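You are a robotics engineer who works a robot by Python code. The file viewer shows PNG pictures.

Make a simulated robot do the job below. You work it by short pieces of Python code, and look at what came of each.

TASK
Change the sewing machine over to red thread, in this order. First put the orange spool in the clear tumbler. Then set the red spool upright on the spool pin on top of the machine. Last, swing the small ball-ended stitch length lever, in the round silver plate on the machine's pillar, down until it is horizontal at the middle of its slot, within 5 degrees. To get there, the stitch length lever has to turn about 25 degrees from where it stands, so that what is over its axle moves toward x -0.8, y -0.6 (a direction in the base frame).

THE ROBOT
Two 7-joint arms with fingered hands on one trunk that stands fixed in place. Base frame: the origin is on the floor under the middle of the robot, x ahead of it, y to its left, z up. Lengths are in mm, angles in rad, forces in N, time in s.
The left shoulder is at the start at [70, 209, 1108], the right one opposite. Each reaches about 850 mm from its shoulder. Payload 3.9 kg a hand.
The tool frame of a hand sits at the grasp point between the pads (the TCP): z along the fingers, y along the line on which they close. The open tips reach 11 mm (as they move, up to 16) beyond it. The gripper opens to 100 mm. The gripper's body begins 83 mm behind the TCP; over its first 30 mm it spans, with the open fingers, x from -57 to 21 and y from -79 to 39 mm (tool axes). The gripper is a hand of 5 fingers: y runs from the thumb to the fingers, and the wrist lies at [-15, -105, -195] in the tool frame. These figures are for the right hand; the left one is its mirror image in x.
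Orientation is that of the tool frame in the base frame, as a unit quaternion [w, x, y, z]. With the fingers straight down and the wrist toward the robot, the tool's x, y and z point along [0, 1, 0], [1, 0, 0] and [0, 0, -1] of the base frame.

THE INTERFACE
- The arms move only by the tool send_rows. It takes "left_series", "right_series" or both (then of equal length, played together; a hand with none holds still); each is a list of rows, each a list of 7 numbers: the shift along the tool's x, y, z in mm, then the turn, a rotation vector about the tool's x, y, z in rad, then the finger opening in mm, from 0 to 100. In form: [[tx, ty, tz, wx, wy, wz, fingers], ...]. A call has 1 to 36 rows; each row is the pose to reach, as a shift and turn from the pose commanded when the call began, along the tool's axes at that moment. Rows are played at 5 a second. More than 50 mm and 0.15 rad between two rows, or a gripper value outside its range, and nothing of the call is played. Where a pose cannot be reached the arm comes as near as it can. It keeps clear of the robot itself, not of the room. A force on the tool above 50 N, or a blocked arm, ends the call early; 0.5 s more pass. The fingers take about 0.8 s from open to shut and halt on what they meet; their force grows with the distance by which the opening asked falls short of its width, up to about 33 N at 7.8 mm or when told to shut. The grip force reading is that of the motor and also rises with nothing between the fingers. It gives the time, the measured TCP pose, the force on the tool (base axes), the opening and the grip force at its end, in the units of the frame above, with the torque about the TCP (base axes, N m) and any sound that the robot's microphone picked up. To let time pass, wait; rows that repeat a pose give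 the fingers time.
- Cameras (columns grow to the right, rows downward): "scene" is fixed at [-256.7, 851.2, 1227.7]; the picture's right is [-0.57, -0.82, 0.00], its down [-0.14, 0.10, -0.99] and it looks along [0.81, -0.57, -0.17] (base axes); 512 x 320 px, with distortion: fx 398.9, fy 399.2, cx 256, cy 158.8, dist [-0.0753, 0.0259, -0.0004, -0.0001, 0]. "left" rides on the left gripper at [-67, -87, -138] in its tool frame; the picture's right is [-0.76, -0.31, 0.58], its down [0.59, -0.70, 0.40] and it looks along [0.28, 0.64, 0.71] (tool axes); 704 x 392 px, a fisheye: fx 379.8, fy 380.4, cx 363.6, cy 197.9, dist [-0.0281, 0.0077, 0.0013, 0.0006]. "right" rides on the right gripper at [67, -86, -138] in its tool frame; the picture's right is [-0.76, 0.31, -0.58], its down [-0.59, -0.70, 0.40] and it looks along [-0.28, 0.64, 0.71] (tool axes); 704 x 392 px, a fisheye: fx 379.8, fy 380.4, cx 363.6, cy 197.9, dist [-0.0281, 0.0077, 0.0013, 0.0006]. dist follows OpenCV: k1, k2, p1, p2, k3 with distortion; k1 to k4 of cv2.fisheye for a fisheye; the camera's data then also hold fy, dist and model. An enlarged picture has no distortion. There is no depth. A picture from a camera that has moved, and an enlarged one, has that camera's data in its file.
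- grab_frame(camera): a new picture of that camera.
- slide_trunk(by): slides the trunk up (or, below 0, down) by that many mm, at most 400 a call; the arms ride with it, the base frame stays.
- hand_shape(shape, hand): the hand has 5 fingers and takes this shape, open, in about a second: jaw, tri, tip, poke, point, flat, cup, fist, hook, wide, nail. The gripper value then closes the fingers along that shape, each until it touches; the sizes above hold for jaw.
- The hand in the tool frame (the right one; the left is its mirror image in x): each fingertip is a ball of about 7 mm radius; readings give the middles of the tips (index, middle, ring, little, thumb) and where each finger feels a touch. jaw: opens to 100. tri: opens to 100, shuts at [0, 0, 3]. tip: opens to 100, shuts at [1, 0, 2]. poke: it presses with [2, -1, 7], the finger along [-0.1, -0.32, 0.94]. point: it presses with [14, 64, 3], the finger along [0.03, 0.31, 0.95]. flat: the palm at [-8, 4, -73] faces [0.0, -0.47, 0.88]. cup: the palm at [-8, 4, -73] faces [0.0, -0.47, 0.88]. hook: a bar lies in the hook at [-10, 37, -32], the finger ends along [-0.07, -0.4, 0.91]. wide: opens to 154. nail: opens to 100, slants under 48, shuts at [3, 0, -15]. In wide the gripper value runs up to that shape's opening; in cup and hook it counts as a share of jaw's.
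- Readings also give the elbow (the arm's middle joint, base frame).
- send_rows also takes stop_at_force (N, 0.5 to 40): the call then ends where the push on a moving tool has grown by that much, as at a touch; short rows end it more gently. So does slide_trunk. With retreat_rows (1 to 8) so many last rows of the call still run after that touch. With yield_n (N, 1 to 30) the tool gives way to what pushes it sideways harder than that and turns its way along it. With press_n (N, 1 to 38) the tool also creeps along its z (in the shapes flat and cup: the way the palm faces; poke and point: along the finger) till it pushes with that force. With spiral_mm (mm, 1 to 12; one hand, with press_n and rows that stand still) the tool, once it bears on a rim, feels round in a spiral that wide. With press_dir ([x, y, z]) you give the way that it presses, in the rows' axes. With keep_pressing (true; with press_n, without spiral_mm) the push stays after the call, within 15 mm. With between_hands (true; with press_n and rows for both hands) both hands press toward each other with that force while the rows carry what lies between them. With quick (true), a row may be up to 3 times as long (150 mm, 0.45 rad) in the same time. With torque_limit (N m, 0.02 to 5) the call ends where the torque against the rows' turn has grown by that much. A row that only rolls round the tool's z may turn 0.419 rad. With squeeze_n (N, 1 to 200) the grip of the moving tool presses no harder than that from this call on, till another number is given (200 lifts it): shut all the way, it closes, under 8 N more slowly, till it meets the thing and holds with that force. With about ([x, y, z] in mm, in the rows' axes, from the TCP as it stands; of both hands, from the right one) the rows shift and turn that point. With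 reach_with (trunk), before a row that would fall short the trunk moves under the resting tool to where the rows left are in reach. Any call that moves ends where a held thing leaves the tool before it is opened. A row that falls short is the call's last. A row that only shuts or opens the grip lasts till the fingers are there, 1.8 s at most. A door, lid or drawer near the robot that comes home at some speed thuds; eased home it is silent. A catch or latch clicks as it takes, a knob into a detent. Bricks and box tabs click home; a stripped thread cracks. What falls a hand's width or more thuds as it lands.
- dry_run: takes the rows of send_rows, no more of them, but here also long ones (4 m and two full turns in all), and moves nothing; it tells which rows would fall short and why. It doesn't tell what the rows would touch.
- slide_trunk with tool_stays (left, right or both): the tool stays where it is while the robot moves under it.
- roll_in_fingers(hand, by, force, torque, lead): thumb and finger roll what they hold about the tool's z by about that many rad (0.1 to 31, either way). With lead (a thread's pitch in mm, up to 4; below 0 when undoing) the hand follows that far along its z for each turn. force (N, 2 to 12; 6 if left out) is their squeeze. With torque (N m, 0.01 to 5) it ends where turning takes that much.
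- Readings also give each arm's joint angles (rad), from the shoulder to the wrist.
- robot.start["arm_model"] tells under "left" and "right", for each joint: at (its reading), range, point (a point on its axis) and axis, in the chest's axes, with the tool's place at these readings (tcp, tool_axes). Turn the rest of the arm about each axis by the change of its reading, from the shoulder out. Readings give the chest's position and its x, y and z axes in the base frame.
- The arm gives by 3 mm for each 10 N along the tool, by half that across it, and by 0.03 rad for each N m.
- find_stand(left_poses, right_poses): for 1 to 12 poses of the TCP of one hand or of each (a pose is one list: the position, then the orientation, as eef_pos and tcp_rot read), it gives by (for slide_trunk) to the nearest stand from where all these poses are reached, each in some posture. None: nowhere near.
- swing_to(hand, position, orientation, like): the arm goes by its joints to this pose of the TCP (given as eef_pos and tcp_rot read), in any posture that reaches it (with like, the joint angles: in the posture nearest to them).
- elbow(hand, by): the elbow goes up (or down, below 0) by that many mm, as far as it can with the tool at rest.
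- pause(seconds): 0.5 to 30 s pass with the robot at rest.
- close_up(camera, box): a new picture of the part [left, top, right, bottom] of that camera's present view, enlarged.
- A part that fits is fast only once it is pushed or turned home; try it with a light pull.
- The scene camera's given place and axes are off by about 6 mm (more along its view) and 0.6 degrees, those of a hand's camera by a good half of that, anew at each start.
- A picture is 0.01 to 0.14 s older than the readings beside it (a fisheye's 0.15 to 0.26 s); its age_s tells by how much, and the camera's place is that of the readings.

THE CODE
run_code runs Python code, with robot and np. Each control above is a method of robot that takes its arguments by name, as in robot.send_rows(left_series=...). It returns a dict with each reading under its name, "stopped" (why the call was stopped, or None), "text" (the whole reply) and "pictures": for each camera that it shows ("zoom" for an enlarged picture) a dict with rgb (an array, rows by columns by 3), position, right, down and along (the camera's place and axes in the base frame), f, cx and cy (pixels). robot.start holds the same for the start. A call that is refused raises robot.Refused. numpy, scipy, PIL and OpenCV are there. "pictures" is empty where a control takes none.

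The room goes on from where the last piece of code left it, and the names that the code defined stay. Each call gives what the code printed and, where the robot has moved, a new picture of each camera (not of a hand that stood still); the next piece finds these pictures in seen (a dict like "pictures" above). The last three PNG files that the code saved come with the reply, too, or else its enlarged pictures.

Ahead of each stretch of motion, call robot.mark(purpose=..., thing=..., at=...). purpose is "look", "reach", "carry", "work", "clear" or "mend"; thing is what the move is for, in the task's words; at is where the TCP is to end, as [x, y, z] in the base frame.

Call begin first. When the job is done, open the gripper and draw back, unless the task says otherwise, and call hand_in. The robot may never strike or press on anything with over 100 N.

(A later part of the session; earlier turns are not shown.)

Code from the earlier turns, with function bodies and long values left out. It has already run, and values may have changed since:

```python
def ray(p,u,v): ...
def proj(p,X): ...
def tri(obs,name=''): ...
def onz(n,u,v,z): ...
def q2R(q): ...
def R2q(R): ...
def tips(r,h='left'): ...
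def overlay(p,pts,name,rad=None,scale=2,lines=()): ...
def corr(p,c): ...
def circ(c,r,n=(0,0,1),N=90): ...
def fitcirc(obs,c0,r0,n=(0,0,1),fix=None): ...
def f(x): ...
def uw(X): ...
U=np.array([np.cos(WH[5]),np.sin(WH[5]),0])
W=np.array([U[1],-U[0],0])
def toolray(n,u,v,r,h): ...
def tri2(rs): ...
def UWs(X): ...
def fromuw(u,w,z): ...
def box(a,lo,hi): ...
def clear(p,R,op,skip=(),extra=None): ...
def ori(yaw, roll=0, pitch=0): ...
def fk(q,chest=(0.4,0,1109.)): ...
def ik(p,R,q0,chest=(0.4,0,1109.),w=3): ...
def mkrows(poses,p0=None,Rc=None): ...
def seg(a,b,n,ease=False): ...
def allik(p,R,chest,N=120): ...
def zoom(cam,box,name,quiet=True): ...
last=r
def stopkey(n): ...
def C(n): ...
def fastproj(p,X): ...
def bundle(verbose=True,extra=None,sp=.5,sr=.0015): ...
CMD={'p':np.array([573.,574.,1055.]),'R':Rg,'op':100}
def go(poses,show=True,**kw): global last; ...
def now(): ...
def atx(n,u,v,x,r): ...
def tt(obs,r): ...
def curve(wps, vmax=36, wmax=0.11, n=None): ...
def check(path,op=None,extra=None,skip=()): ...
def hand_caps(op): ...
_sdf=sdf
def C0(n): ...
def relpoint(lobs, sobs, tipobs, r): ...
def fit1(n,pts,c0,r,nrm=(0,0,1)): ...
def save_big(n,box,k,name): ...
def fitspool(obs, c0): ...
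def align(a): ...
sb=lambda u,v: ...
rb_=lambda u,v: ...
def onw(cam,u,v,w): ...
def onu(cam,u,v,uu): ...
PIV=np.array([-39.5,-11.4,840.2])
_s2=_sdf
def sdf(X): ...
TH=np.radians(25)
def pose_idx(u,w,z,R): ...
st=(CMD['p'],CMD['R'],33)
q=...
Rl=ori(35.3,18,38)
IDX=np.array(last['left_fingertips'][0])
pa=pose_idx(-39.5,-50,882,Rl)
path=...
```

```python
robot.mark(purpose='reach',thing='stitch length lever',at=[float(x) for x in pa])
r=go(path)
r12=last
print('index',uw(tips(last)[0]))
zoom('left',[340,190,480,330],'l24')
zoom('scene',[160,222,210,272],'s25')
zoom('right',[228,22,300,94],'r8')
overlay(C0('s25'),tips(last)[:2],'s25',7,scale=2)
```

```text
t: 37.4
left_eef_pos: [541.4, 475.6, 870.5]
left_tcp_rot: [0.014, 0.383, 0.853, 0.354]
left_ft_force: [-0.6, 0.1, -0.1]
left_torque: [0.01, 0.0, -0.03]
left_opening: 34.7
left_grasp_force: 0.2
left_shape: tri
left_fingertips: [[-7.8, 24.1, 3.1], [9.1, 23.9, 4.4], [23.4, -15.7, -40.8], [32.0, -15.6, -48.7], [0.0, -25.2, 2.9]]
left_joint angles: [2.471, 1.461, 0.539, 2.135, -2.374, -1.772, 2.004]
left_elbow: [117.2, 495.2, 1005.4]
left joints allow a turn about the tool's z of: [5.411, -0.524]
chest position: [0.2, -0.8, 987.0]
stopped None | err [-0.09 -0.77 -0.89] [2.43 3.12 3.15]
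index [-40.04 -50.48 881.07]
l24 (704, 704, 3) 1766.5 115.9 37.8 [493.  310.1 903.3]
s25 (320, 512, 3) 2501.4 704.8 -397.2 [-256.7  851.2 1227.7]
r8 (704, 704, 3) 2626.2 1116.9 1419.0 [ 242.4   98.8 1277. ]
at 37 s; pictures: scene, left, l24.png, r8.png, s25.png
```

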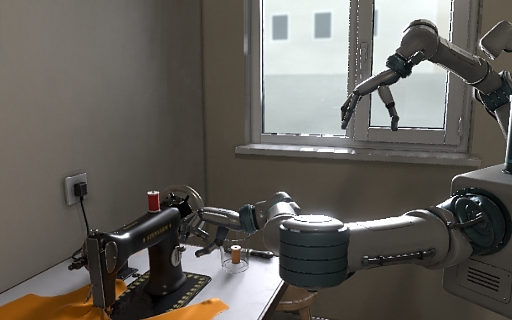

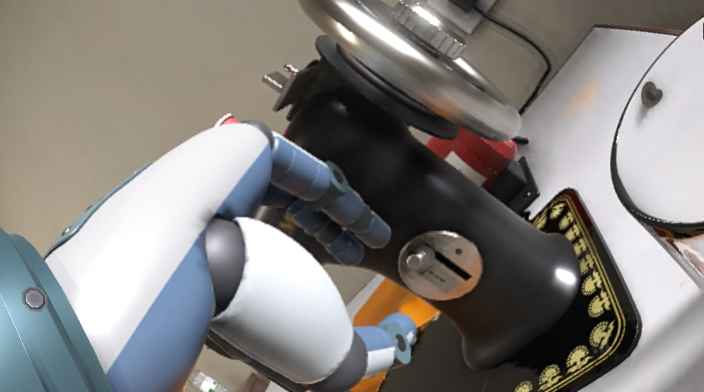

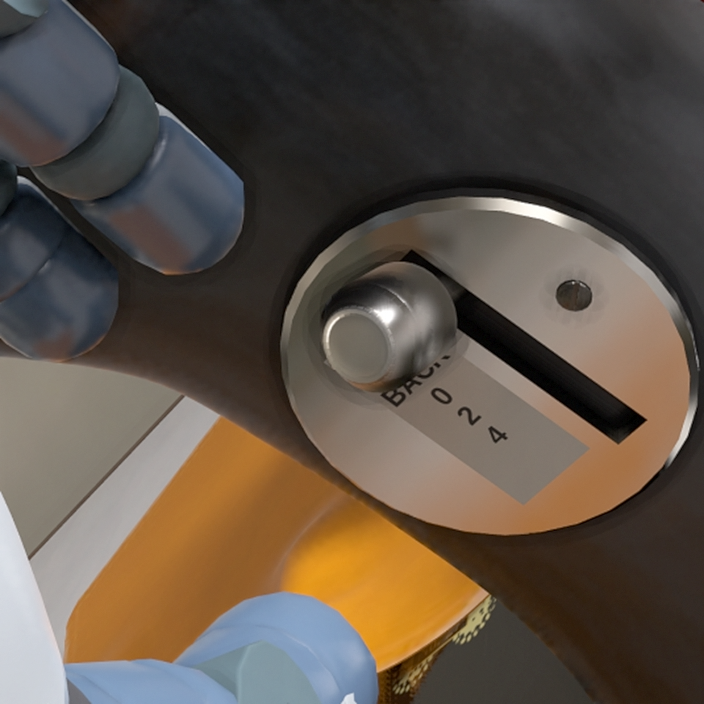

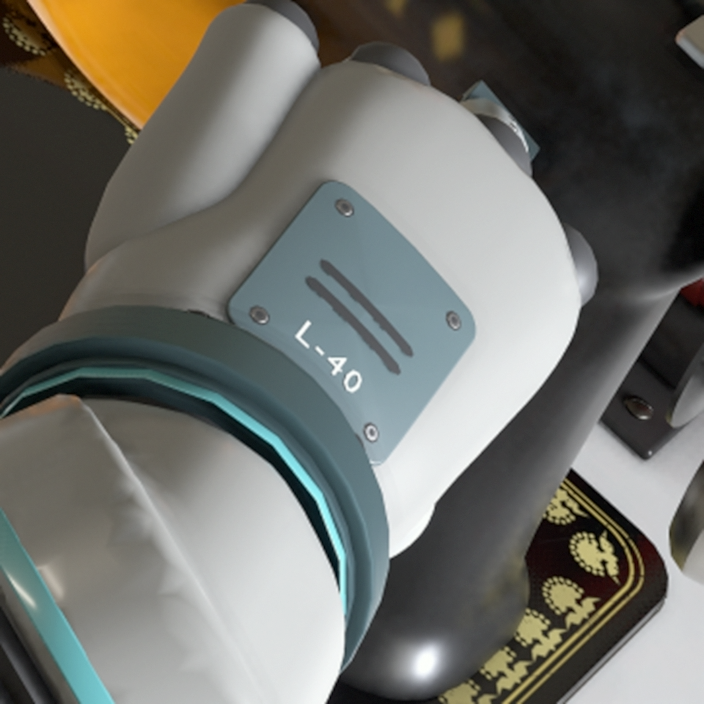

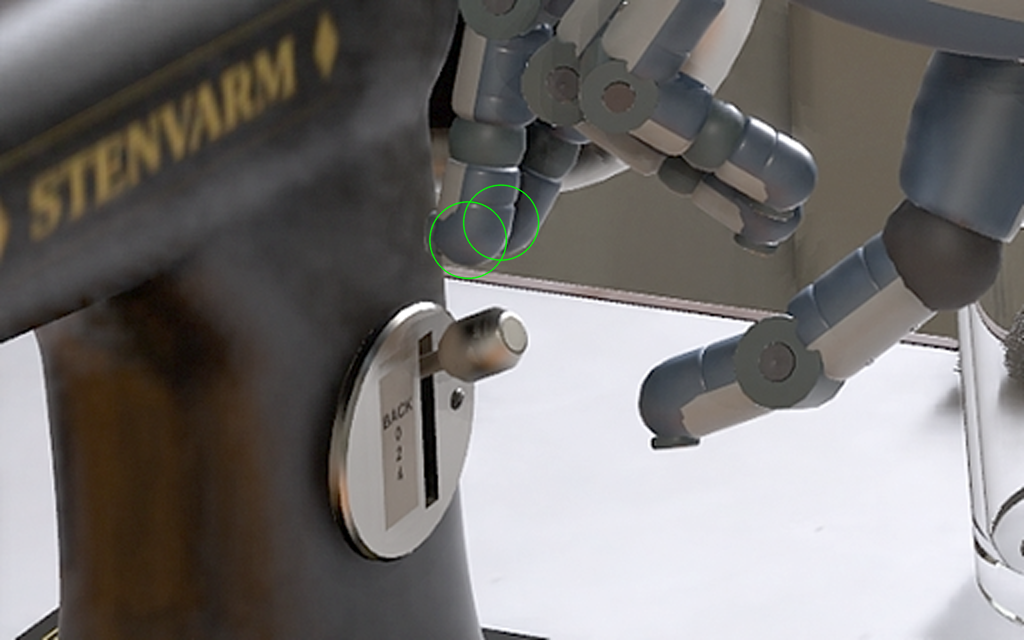

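```python
s2=lambda n,u,v:(C0(n),(u+.5)/2-.5,(v+.5)/2-.5)
e_=tri([s2('s25',513,333),(C0('l24'),358,344)],'end')
sc=tri([s2('s25',457,398),(C0('l24'),574,295)],'screw')
bl=tri([s2('s25',427,508),(C0('l24'),620,444)],'BL')
br=tri([s2('s25',439,499),(C0('l24'),647,420)],'BR')
trr=tri([s2('s25',431,331),(C0('l24'),411,250)],'TR')
it=tri([s2('s25',505,219),(C0('l24'),181,208)],'index')
for k,v in dict(end=e_,screw=sc,bl=bl,br=br,tr=trr,index=it).items():print(k,uw(v))
print(proj(C0('l24'),tips(last)[0]))
overlay(C0('l24'),[tips(last)[0],it],'o1',6.7,scale=1,lines=[np.array([it,it-[0,0,35]])])
```

```text
end [563.15 481.35 857.93] res [0.9, 0.9]
screw [583.94 483.89 838.45] res [0.9, 0.9]
BL [577.09 493.81 821.47] res [0.7, 0.7]
BR [579.79 490.18 821.42] res [0.6, 0.6]
TR [579.76 490.55 854.99] res [0.8, 0.8]
index [563.9  481.99 880.67] res [0.5, 0.5]
end [-41.49 -51.73 857.93]
screw [-51.41 -33.29 838.45]
bl [-39.36 -33.15 821.47]
br [-43.88 -33.04 821.42]
tr [-43.56 -32.86 854.99]
index [-41.4  -50.74 880.67]
[[168.37 208.51]]
at 37 s; pictures: o1.png
```

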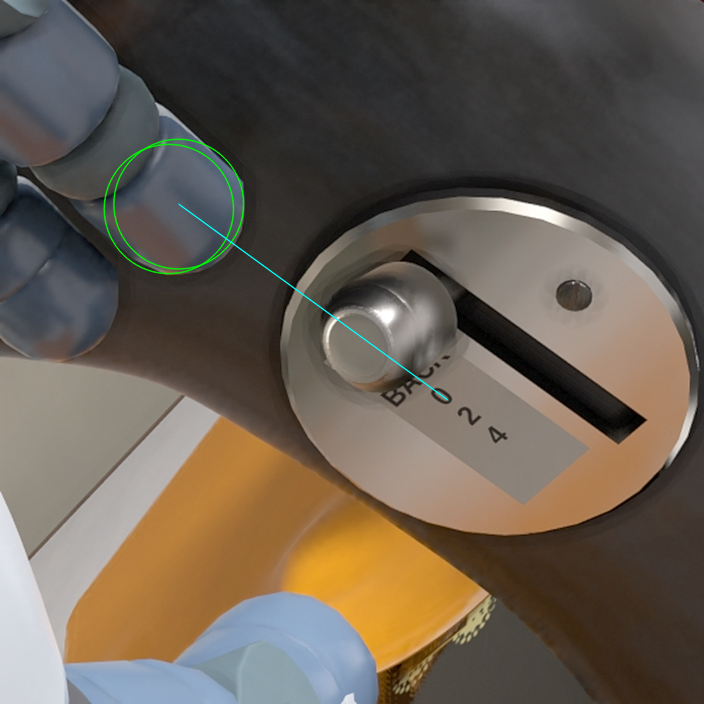

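```python
p0=CMD['p'].copy();Rc=CMD['R']
dz=[2.5,6,9.5,12.5,15.5,18.5,21.5,24,26.2,27.8,29]
dw=[1,2.4,3.3,3.4,3.1,2.7,2.3,2.0,1.8,1.7,1.6]
path=[(p0+W*b-[0,0,a],Rc,34) for a,b in zip(dz,dw)]
robot.mark(purpose='work',thing='stitch length lever',at=[float(x) for x in path[-1][0]])
r=go(path,stop_at_force=15)
r13=last
print('index',uw(tips(last)[0]))
zoom('left',[335,175,475,315],'l25')
zoom('scene',[165,241,191,271],'s26')
save_big('s26',[140,20,380,300],3,'s26')
```

```text
t: 39.9
left_eef_pos: [543.0, 476.7, 843.4]
left_tcp_rot: [0.015, 0.384, 0.853, 0.354]
left_ft_force: [0.3, -1.1, 0.0]
left_torque: [0.06, -0.04, 0.02]
left_opening: 34.5
left_grasp_force: 0.1
left_shape: tri
left_fingertips: [[-9.1, 23.8, 3.2], [9.1, 23.9, 4.4], [23.4, -15.7, -40.8], [32.0, -15.6, -48.7], [0.0, -25.2, 2.9]]
left_touch: [[-10.5, 20.0, 8.0], -, -, -, -]
left_joint angles: [2.416, 1.428, 0.503, 2.117, -2.421, -1.752, 2.087]
left_elbow: [128.5, 489.3, 1011.5]
left joints allow a turn about the tool's z of: [5.411, -0.524]
chest position: [0.1, -1.1, 987.0]
stopped None | err [ 0.2  -0.59  1.01] [1.7  2.12 0.74]
index [-41.31 -48.49 853.4 ]
l25 (704, 704, 3) 1794.7 140.2 111.7 [493.6 310.  875.4]
s26 (320, 512, 3) 4164.4 1076.5 -862.5 [-256.7  851.2 1227.7]
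at 40 s; pictures: scene, left, l25.png, s26.png
```

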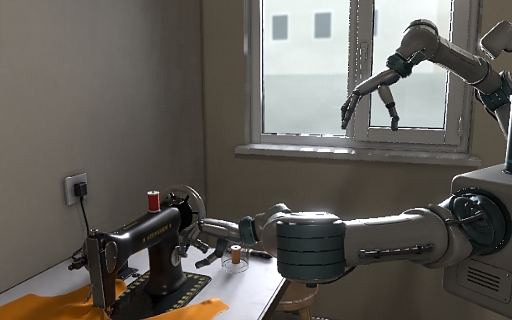

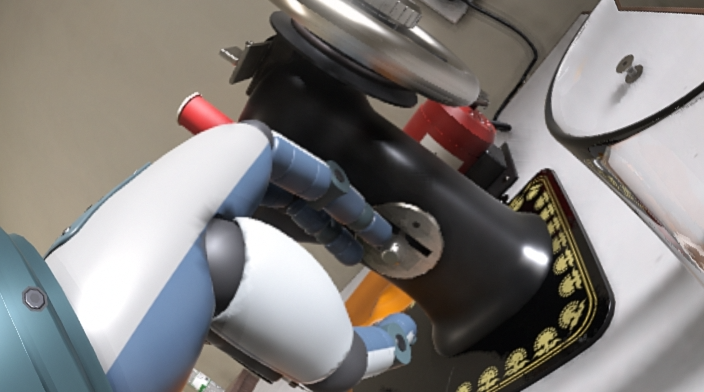

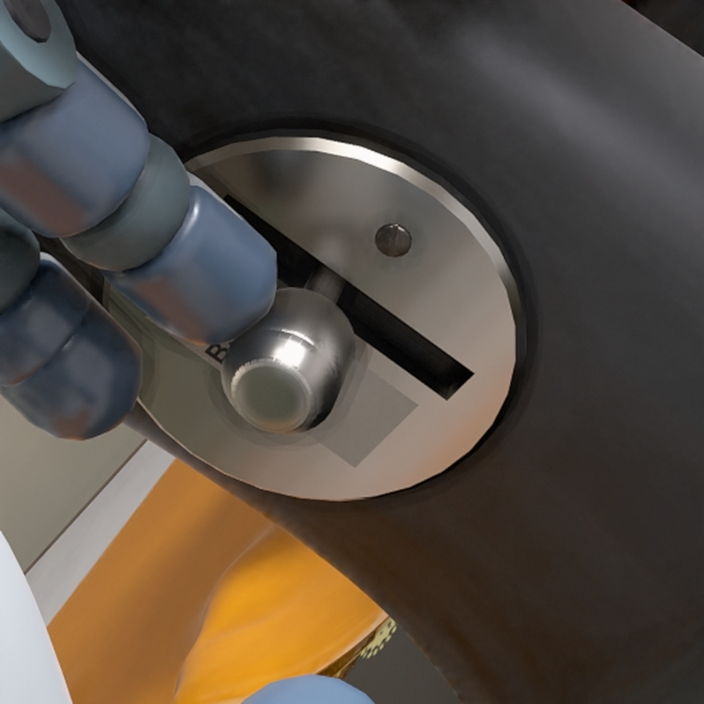

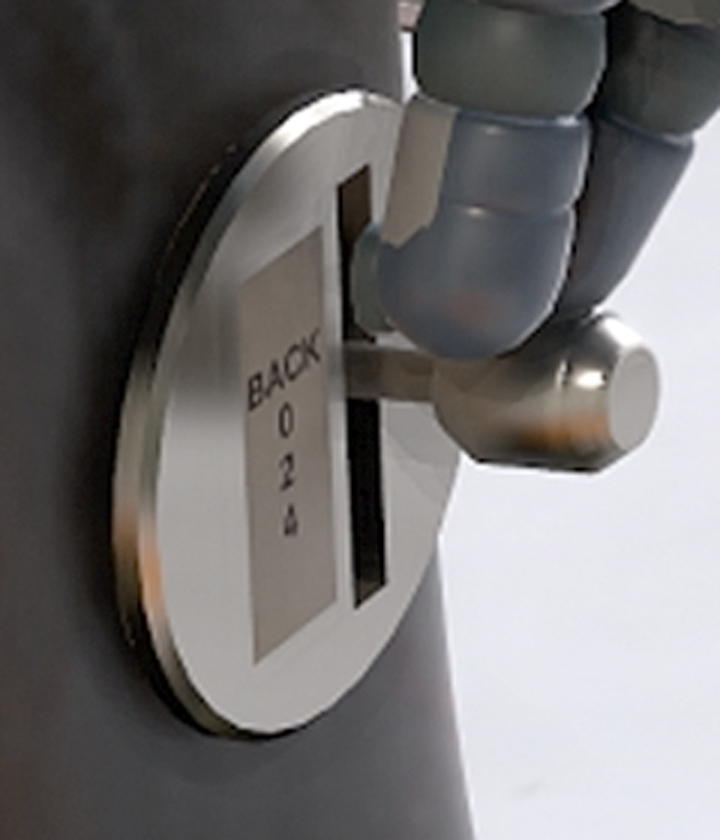

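```python
def lever_scene(n,end,stem):
    sb=lambda u,v:(C0(n),140+(u+.5)/3-.5,20+(v+.5)/3-.5)
    u0=-39.4
    T=uw(onu(*sb(353.5,174.5),u0));B=uw(onu(*sb(370.5,597),u0));mid=(T+B)/2
    e=uw(onu(*sb(*end),u0));s=uw(onu(*sb(*stem),u0))
    print('slot mid',mid,'end',e,'stem',s,'angle by tip',np.degrees(np.arcsin((e[2]-mid[2])/46.1)),'by stem',np.degrees(np.arctan((s[2]-mid[2])/22.3)))
lever_scene('s23',(576,172),(353,250))
lever_scene('s26',(633,399),(361,371))
cl=C0('l25')
for k,pp in dict(BL=(447,400),BR=(474,374),TR=(228,194),screw=(393,240),stem=(330,281)).items():print(k,uw(onw(cl,*pp,-33.05)))
print('end',uw(onw(cl,270,396,-33.05-23.7)))
```

```text
slot mid [-39.4  -34.12 839.82] end [-39.4  -53.14 859.54] stem [-39.4  -33.79 850.67] angle by tip 25.327750433800887 by stem 25.94633354129925
slot mid [-39.4  -34.12 839.82] end [-39.4  -57.32 842.15] stem [-39.4  -34.08 841.04] angle by tip 2.905071549784826 by stem 3.1495565049490977
BL [-36.96 -33.05 820.4 ]
BR [-41.74 -33.05 820.38]
TR [-41.76 -33.05 854.41]
screw [-49.28 -33.05 837.42]
stem [-40.48 -33.05 839.45]
end [-39.52 -56.75 841.63]
at 40 s; pictures: none, as the robot has not moved
```

```python
p0=CMD['p'].copy()
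r=go([(p0-[0,0,1.0],Rc,34),(p0-[0,0,1.8],Rc,34)],stop_at_force=15)
print('index',uw(tips(last)[0]))
zoom('left',[335,175,475,315],'l26')
zoom('scene',[165,241,191,271],'s27')
save_big('s27',[140,20,380,300],3,'s27')
```

```text
t: 40.7
left_eef_pos: [543.3, 476.4, 840.3]
left_tcp_rot: [0.015, 0.384, 0.853, 0.354]
left_ft_force: [-0.4, 0.1, 0.9]
left_torque: [0.01, -0.02, 0.0]
left_opening: 33.9
left_grasp_force: 0.1
left_shape: tri
left_fingertips: [[-8.3, 23.9, 4.4], [9.1, 23.9, 4.4], [23.4, -15.7, -40.8], [32.0, -15.6, -48.7], [0.0, -25.2, 2.9]]
left_touch: [[-9.9, 20.3, 8.1], -, -, -, -]
left_joint angles: [2.412, 1.424, 0.501, 2.114, -2.423, -1.749, 2.091]
left_elbow: [127.3, 490.8, 1009.7]
left joints allow a turn about the tool's z of: [5.411, -0.524]
chest position: [0.1, -1.1, 987.0]
stopped None | err [ 0.5  -0.89 -0.29] [1.7  2.12 0.74]
index [-40.6  -47.79 849.66]
l26 (704, 704, 3) 1794.7 140.2 111.7 [493.6 311.1 874.6]
s27 (320, 512, 3) 4164.4 1076.5 -862.5 [-256.7  851.2 1227.7]
at 41 s; pictures: scene, l26.png, s27.png
```

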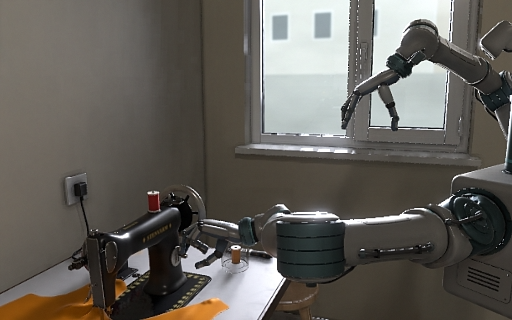

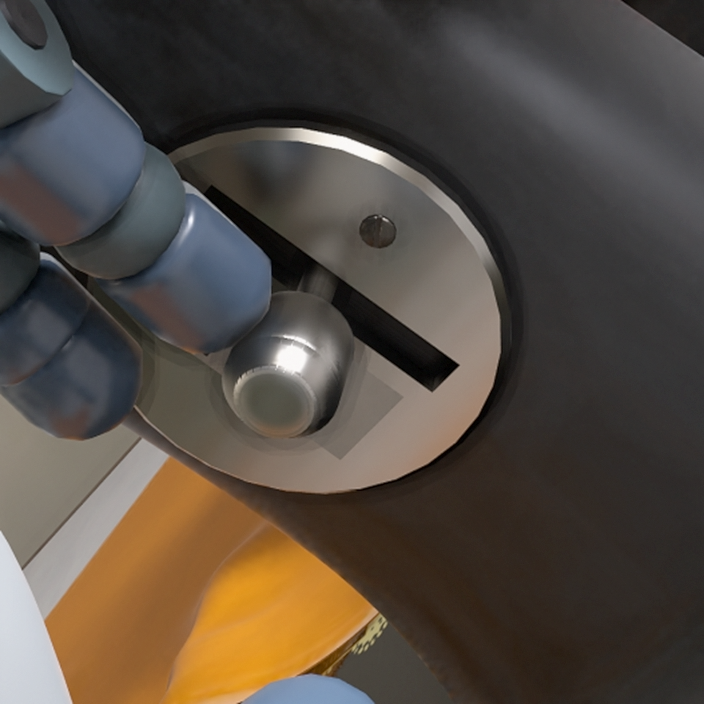

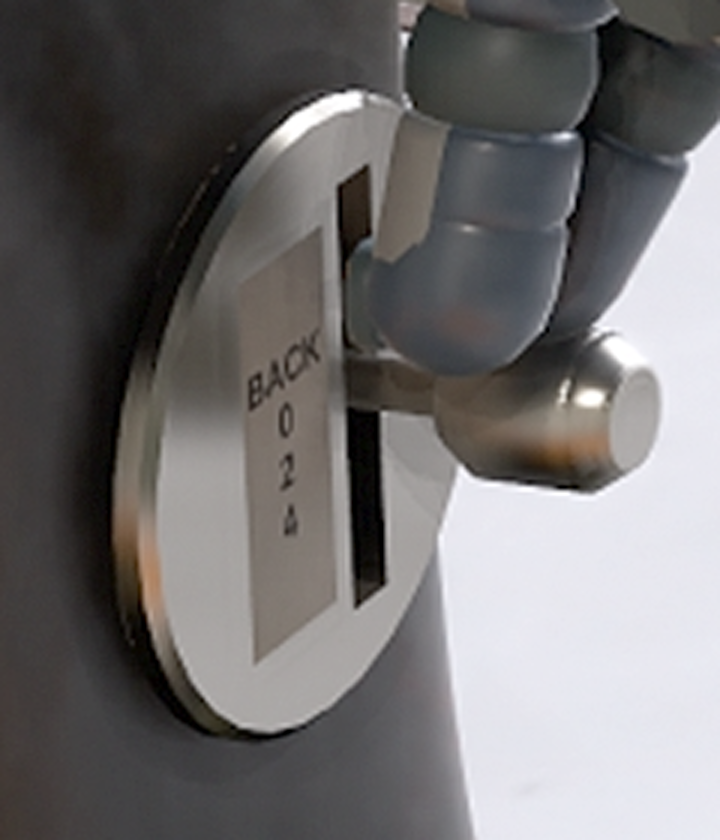

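```python
lever_scene('s27',(634,419),(361,381))
for n,d,e,L in [('l26',dict(BL=(432,391),BR=(459,365),TR=(211,185),screw=(378,231),stem=(322,279)),(274,402),23.7),('l24',dict(BL=(620,444),BR=(647,420),TR=(411,250),screw=(574,295)),(358,344),19.4)]:
    cl=C0(n)
    for k,pp in d.items():print(k,uw(onw(cl,*pp,-33.05)))
    print('end',uw(onw(cl,*e,-33.05-L)))
```

```text
slot mid [-39.4  -34.12 839.82] end [-39.4  -57.35 840.57] stem [-39.4  -34.05 840.24] angle by tip 0.9350168211918679 by stem 1.0843556182789253
BL [-36.13 -33.05 821.45]
BR [-40.9  -33.05 821.42]
TR [-40.71 -33.05 855.49]
screw [-48.39 -33.05 838.37]
stem [-39.41 -33.05 839.31]
end [-38.63 -56.75 839.98]
BL [-38.99 -33.05 820.62]
BR [-43.63 -33.05 820.74]
TR [-43.32 -33.05 854.18]
screw [-50.94 -33.05 837.43]
end [-41.54 -52.45 857.23]
at 41 s; pictures: none, as the robot has not moved
```

```python
TH=0
p0=CMD['p'].copy()
pe=p0-W*85+[0,0,150]
path=curve([now(),(p0+[0,0,12]-W*4,Rc,34),(p0+[0,0,50]-W*42,ori(35.3,18,33),45),(pe,ori(35.3,15,18),100)],vmax=28)
check(path)
```

```text
[541. 476. 847.] step 7 0.00 34 lever 4.6
[536. 473. 859.] step 13 0.00 34 pillar 14.2
[524. 464. 873.] step 21 0.03 38 pillar 27.7
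[510. 454. 889.] step 24 0.05 44 winder 40.7
[500. 447. 908.] step 23 0.05 52 winder 47.0
[491. 440. 928.] step 23 0.05 62 winder 52.2
[483. 435. 950.] step 24 0.06 74 winder 59.5
[477. 431. 970.] step 21 0.05 86 winder 60.3
[474. 429. 984.] step 14 0.04 95 winder 61.1
[473. 428. 991.] step 7 0.02 100 winder 62.0
every row is in reach
left fingertips at the last pose, as now bent (base frame): [[497.0, 437.0, 992.0], [487.0, 450.0, 997.0], [442.0, 422.0, 1028.0], [436.0, 425.0, 1039.0], [454.0, 416.0, 980.0]]
at 41 s; pictures: scene
```

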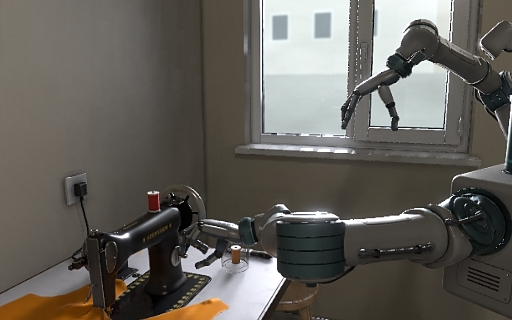

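```python
robot.mark(purpose='clear',thing='stitch length lever',at=[float(x) for x in pe])
r=go(path)
zoom('scene',[165,241,191,271],'s28')
save_big('s28',[140,20,380,300],3,'s28')
zoom('scene',[110,170,290,320],'s29')
zoom('right',[240,35,290,85],'r9')
```

```text
t: 43.2
left_eef_pos: [473.4, 426.4, 991.3]
left_tcp_rot: [-0.044, 0.432, 0.879, 0.198]
left_ft_force: [1.0, 0.3, 0.0]
left_torque: [-0.02, 0.03, 0.03]
left_opening: 100.0
left_grasp_force: 0.1
left_shape: tri
left_fingertips: [[-8.8, 56.2, -0.2], [7.8, 56.6, 4.5], [23.4, -15.7, -40.8], [32.0, -15.6, -48.7], [0.1, -58.1, 2.7]]
left_joint angles: [2.782, 1.471, 0.82, 2.176, -1.471, -2.183, 1.778]
left_elbow: [108.1, 494.0, 1029.6]
left joints allow a turn about the tool's z of: [5.411, -1.92]
chest position: [0.3, -1.2, 987.0]
stopped None | err [ 0.03 -1.85  0.71] [ 2.46  0.55 -0.37]
s28 (320, 512, 3) 4164.4 1076.5 -862.5 [-256.7  851.2 1227.7]
s29 (320, 512, 3) 832.0 375.5 -23.5 [-256.7  851.2 1227.7]
r9 (704, 704, 3) 2626.2 1096.9 1389.7 [ 242.6   98.3 1277. ]
at 43 s; pictures: scene, left, s28.png, s29.png, r9.png
```

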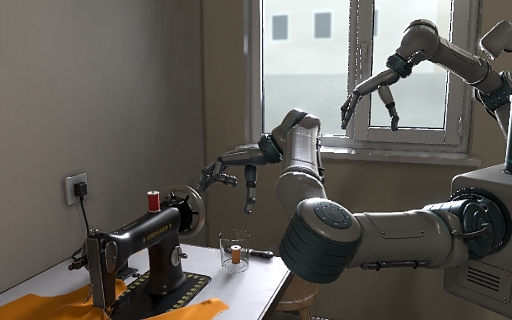

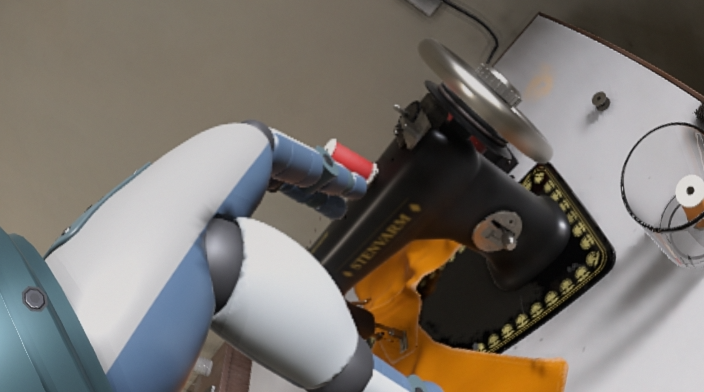

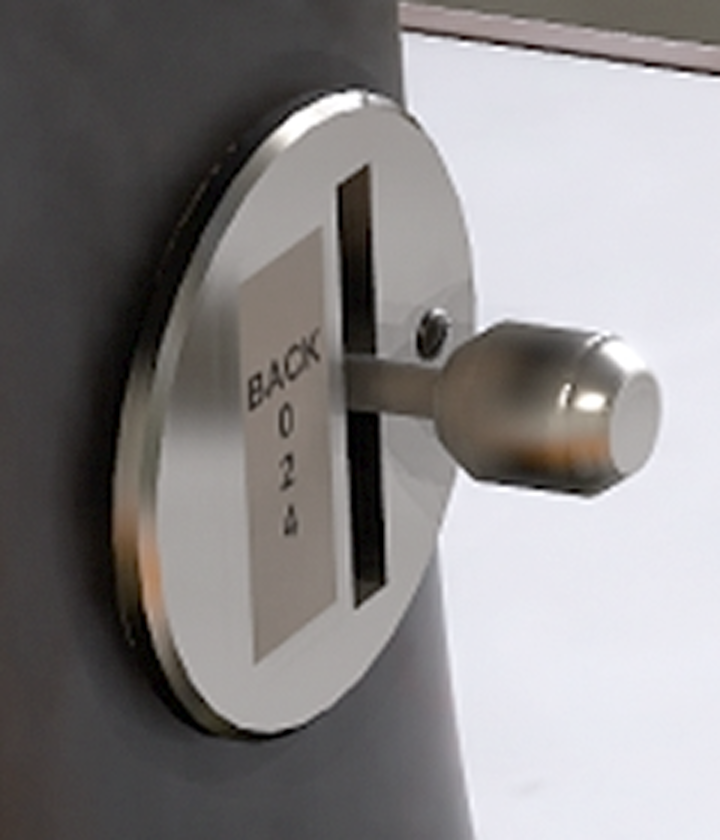

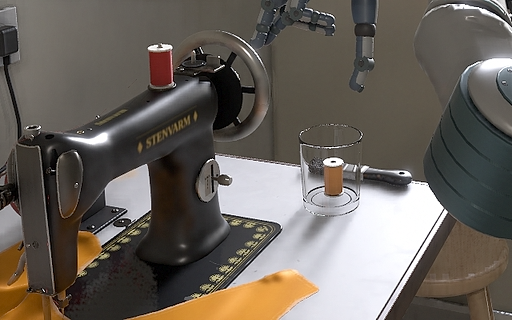

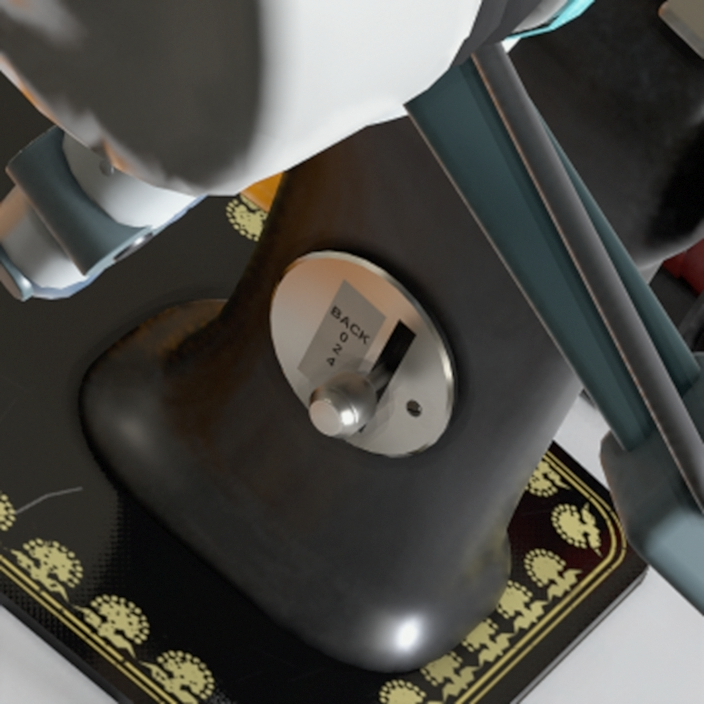

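```python
lever_scene('s28',(634,423),(361,383))
e=tri([(C0('s28'),140+634.5/3-.5,20+423.5/3-.5),(C0('r9'),323,416)],'end');sc=tri([(C0('s28'),140+432.5/3-.5,20+336.5/3-.5),(C0('r9'),414,408)],'screw')
print(uw(e),uw(sc),np.degrees(np.arcsin((e[2]-sc[2])/46.1)))
```

```text
slot mid [-39.4  -34.12 839.82] end [-39.4  -57.33 840.25] stem [-39.4  -34.04 840.08] angle by tip 0.5380156752990909 by stem 0.670726059761815
end [557.83 479.96 840.55] res [0.5, 0.5]
screw [583.03 484.86 839.92] res [0.6, 0.6]
[-39.56 -56.88 840.55] [-50.09 -33.47 839.92] 0.7843512571876944
at 43 s; pictures: none, as the robot has not moved
```

Request:
hand_in()

```text
Handed in.
```

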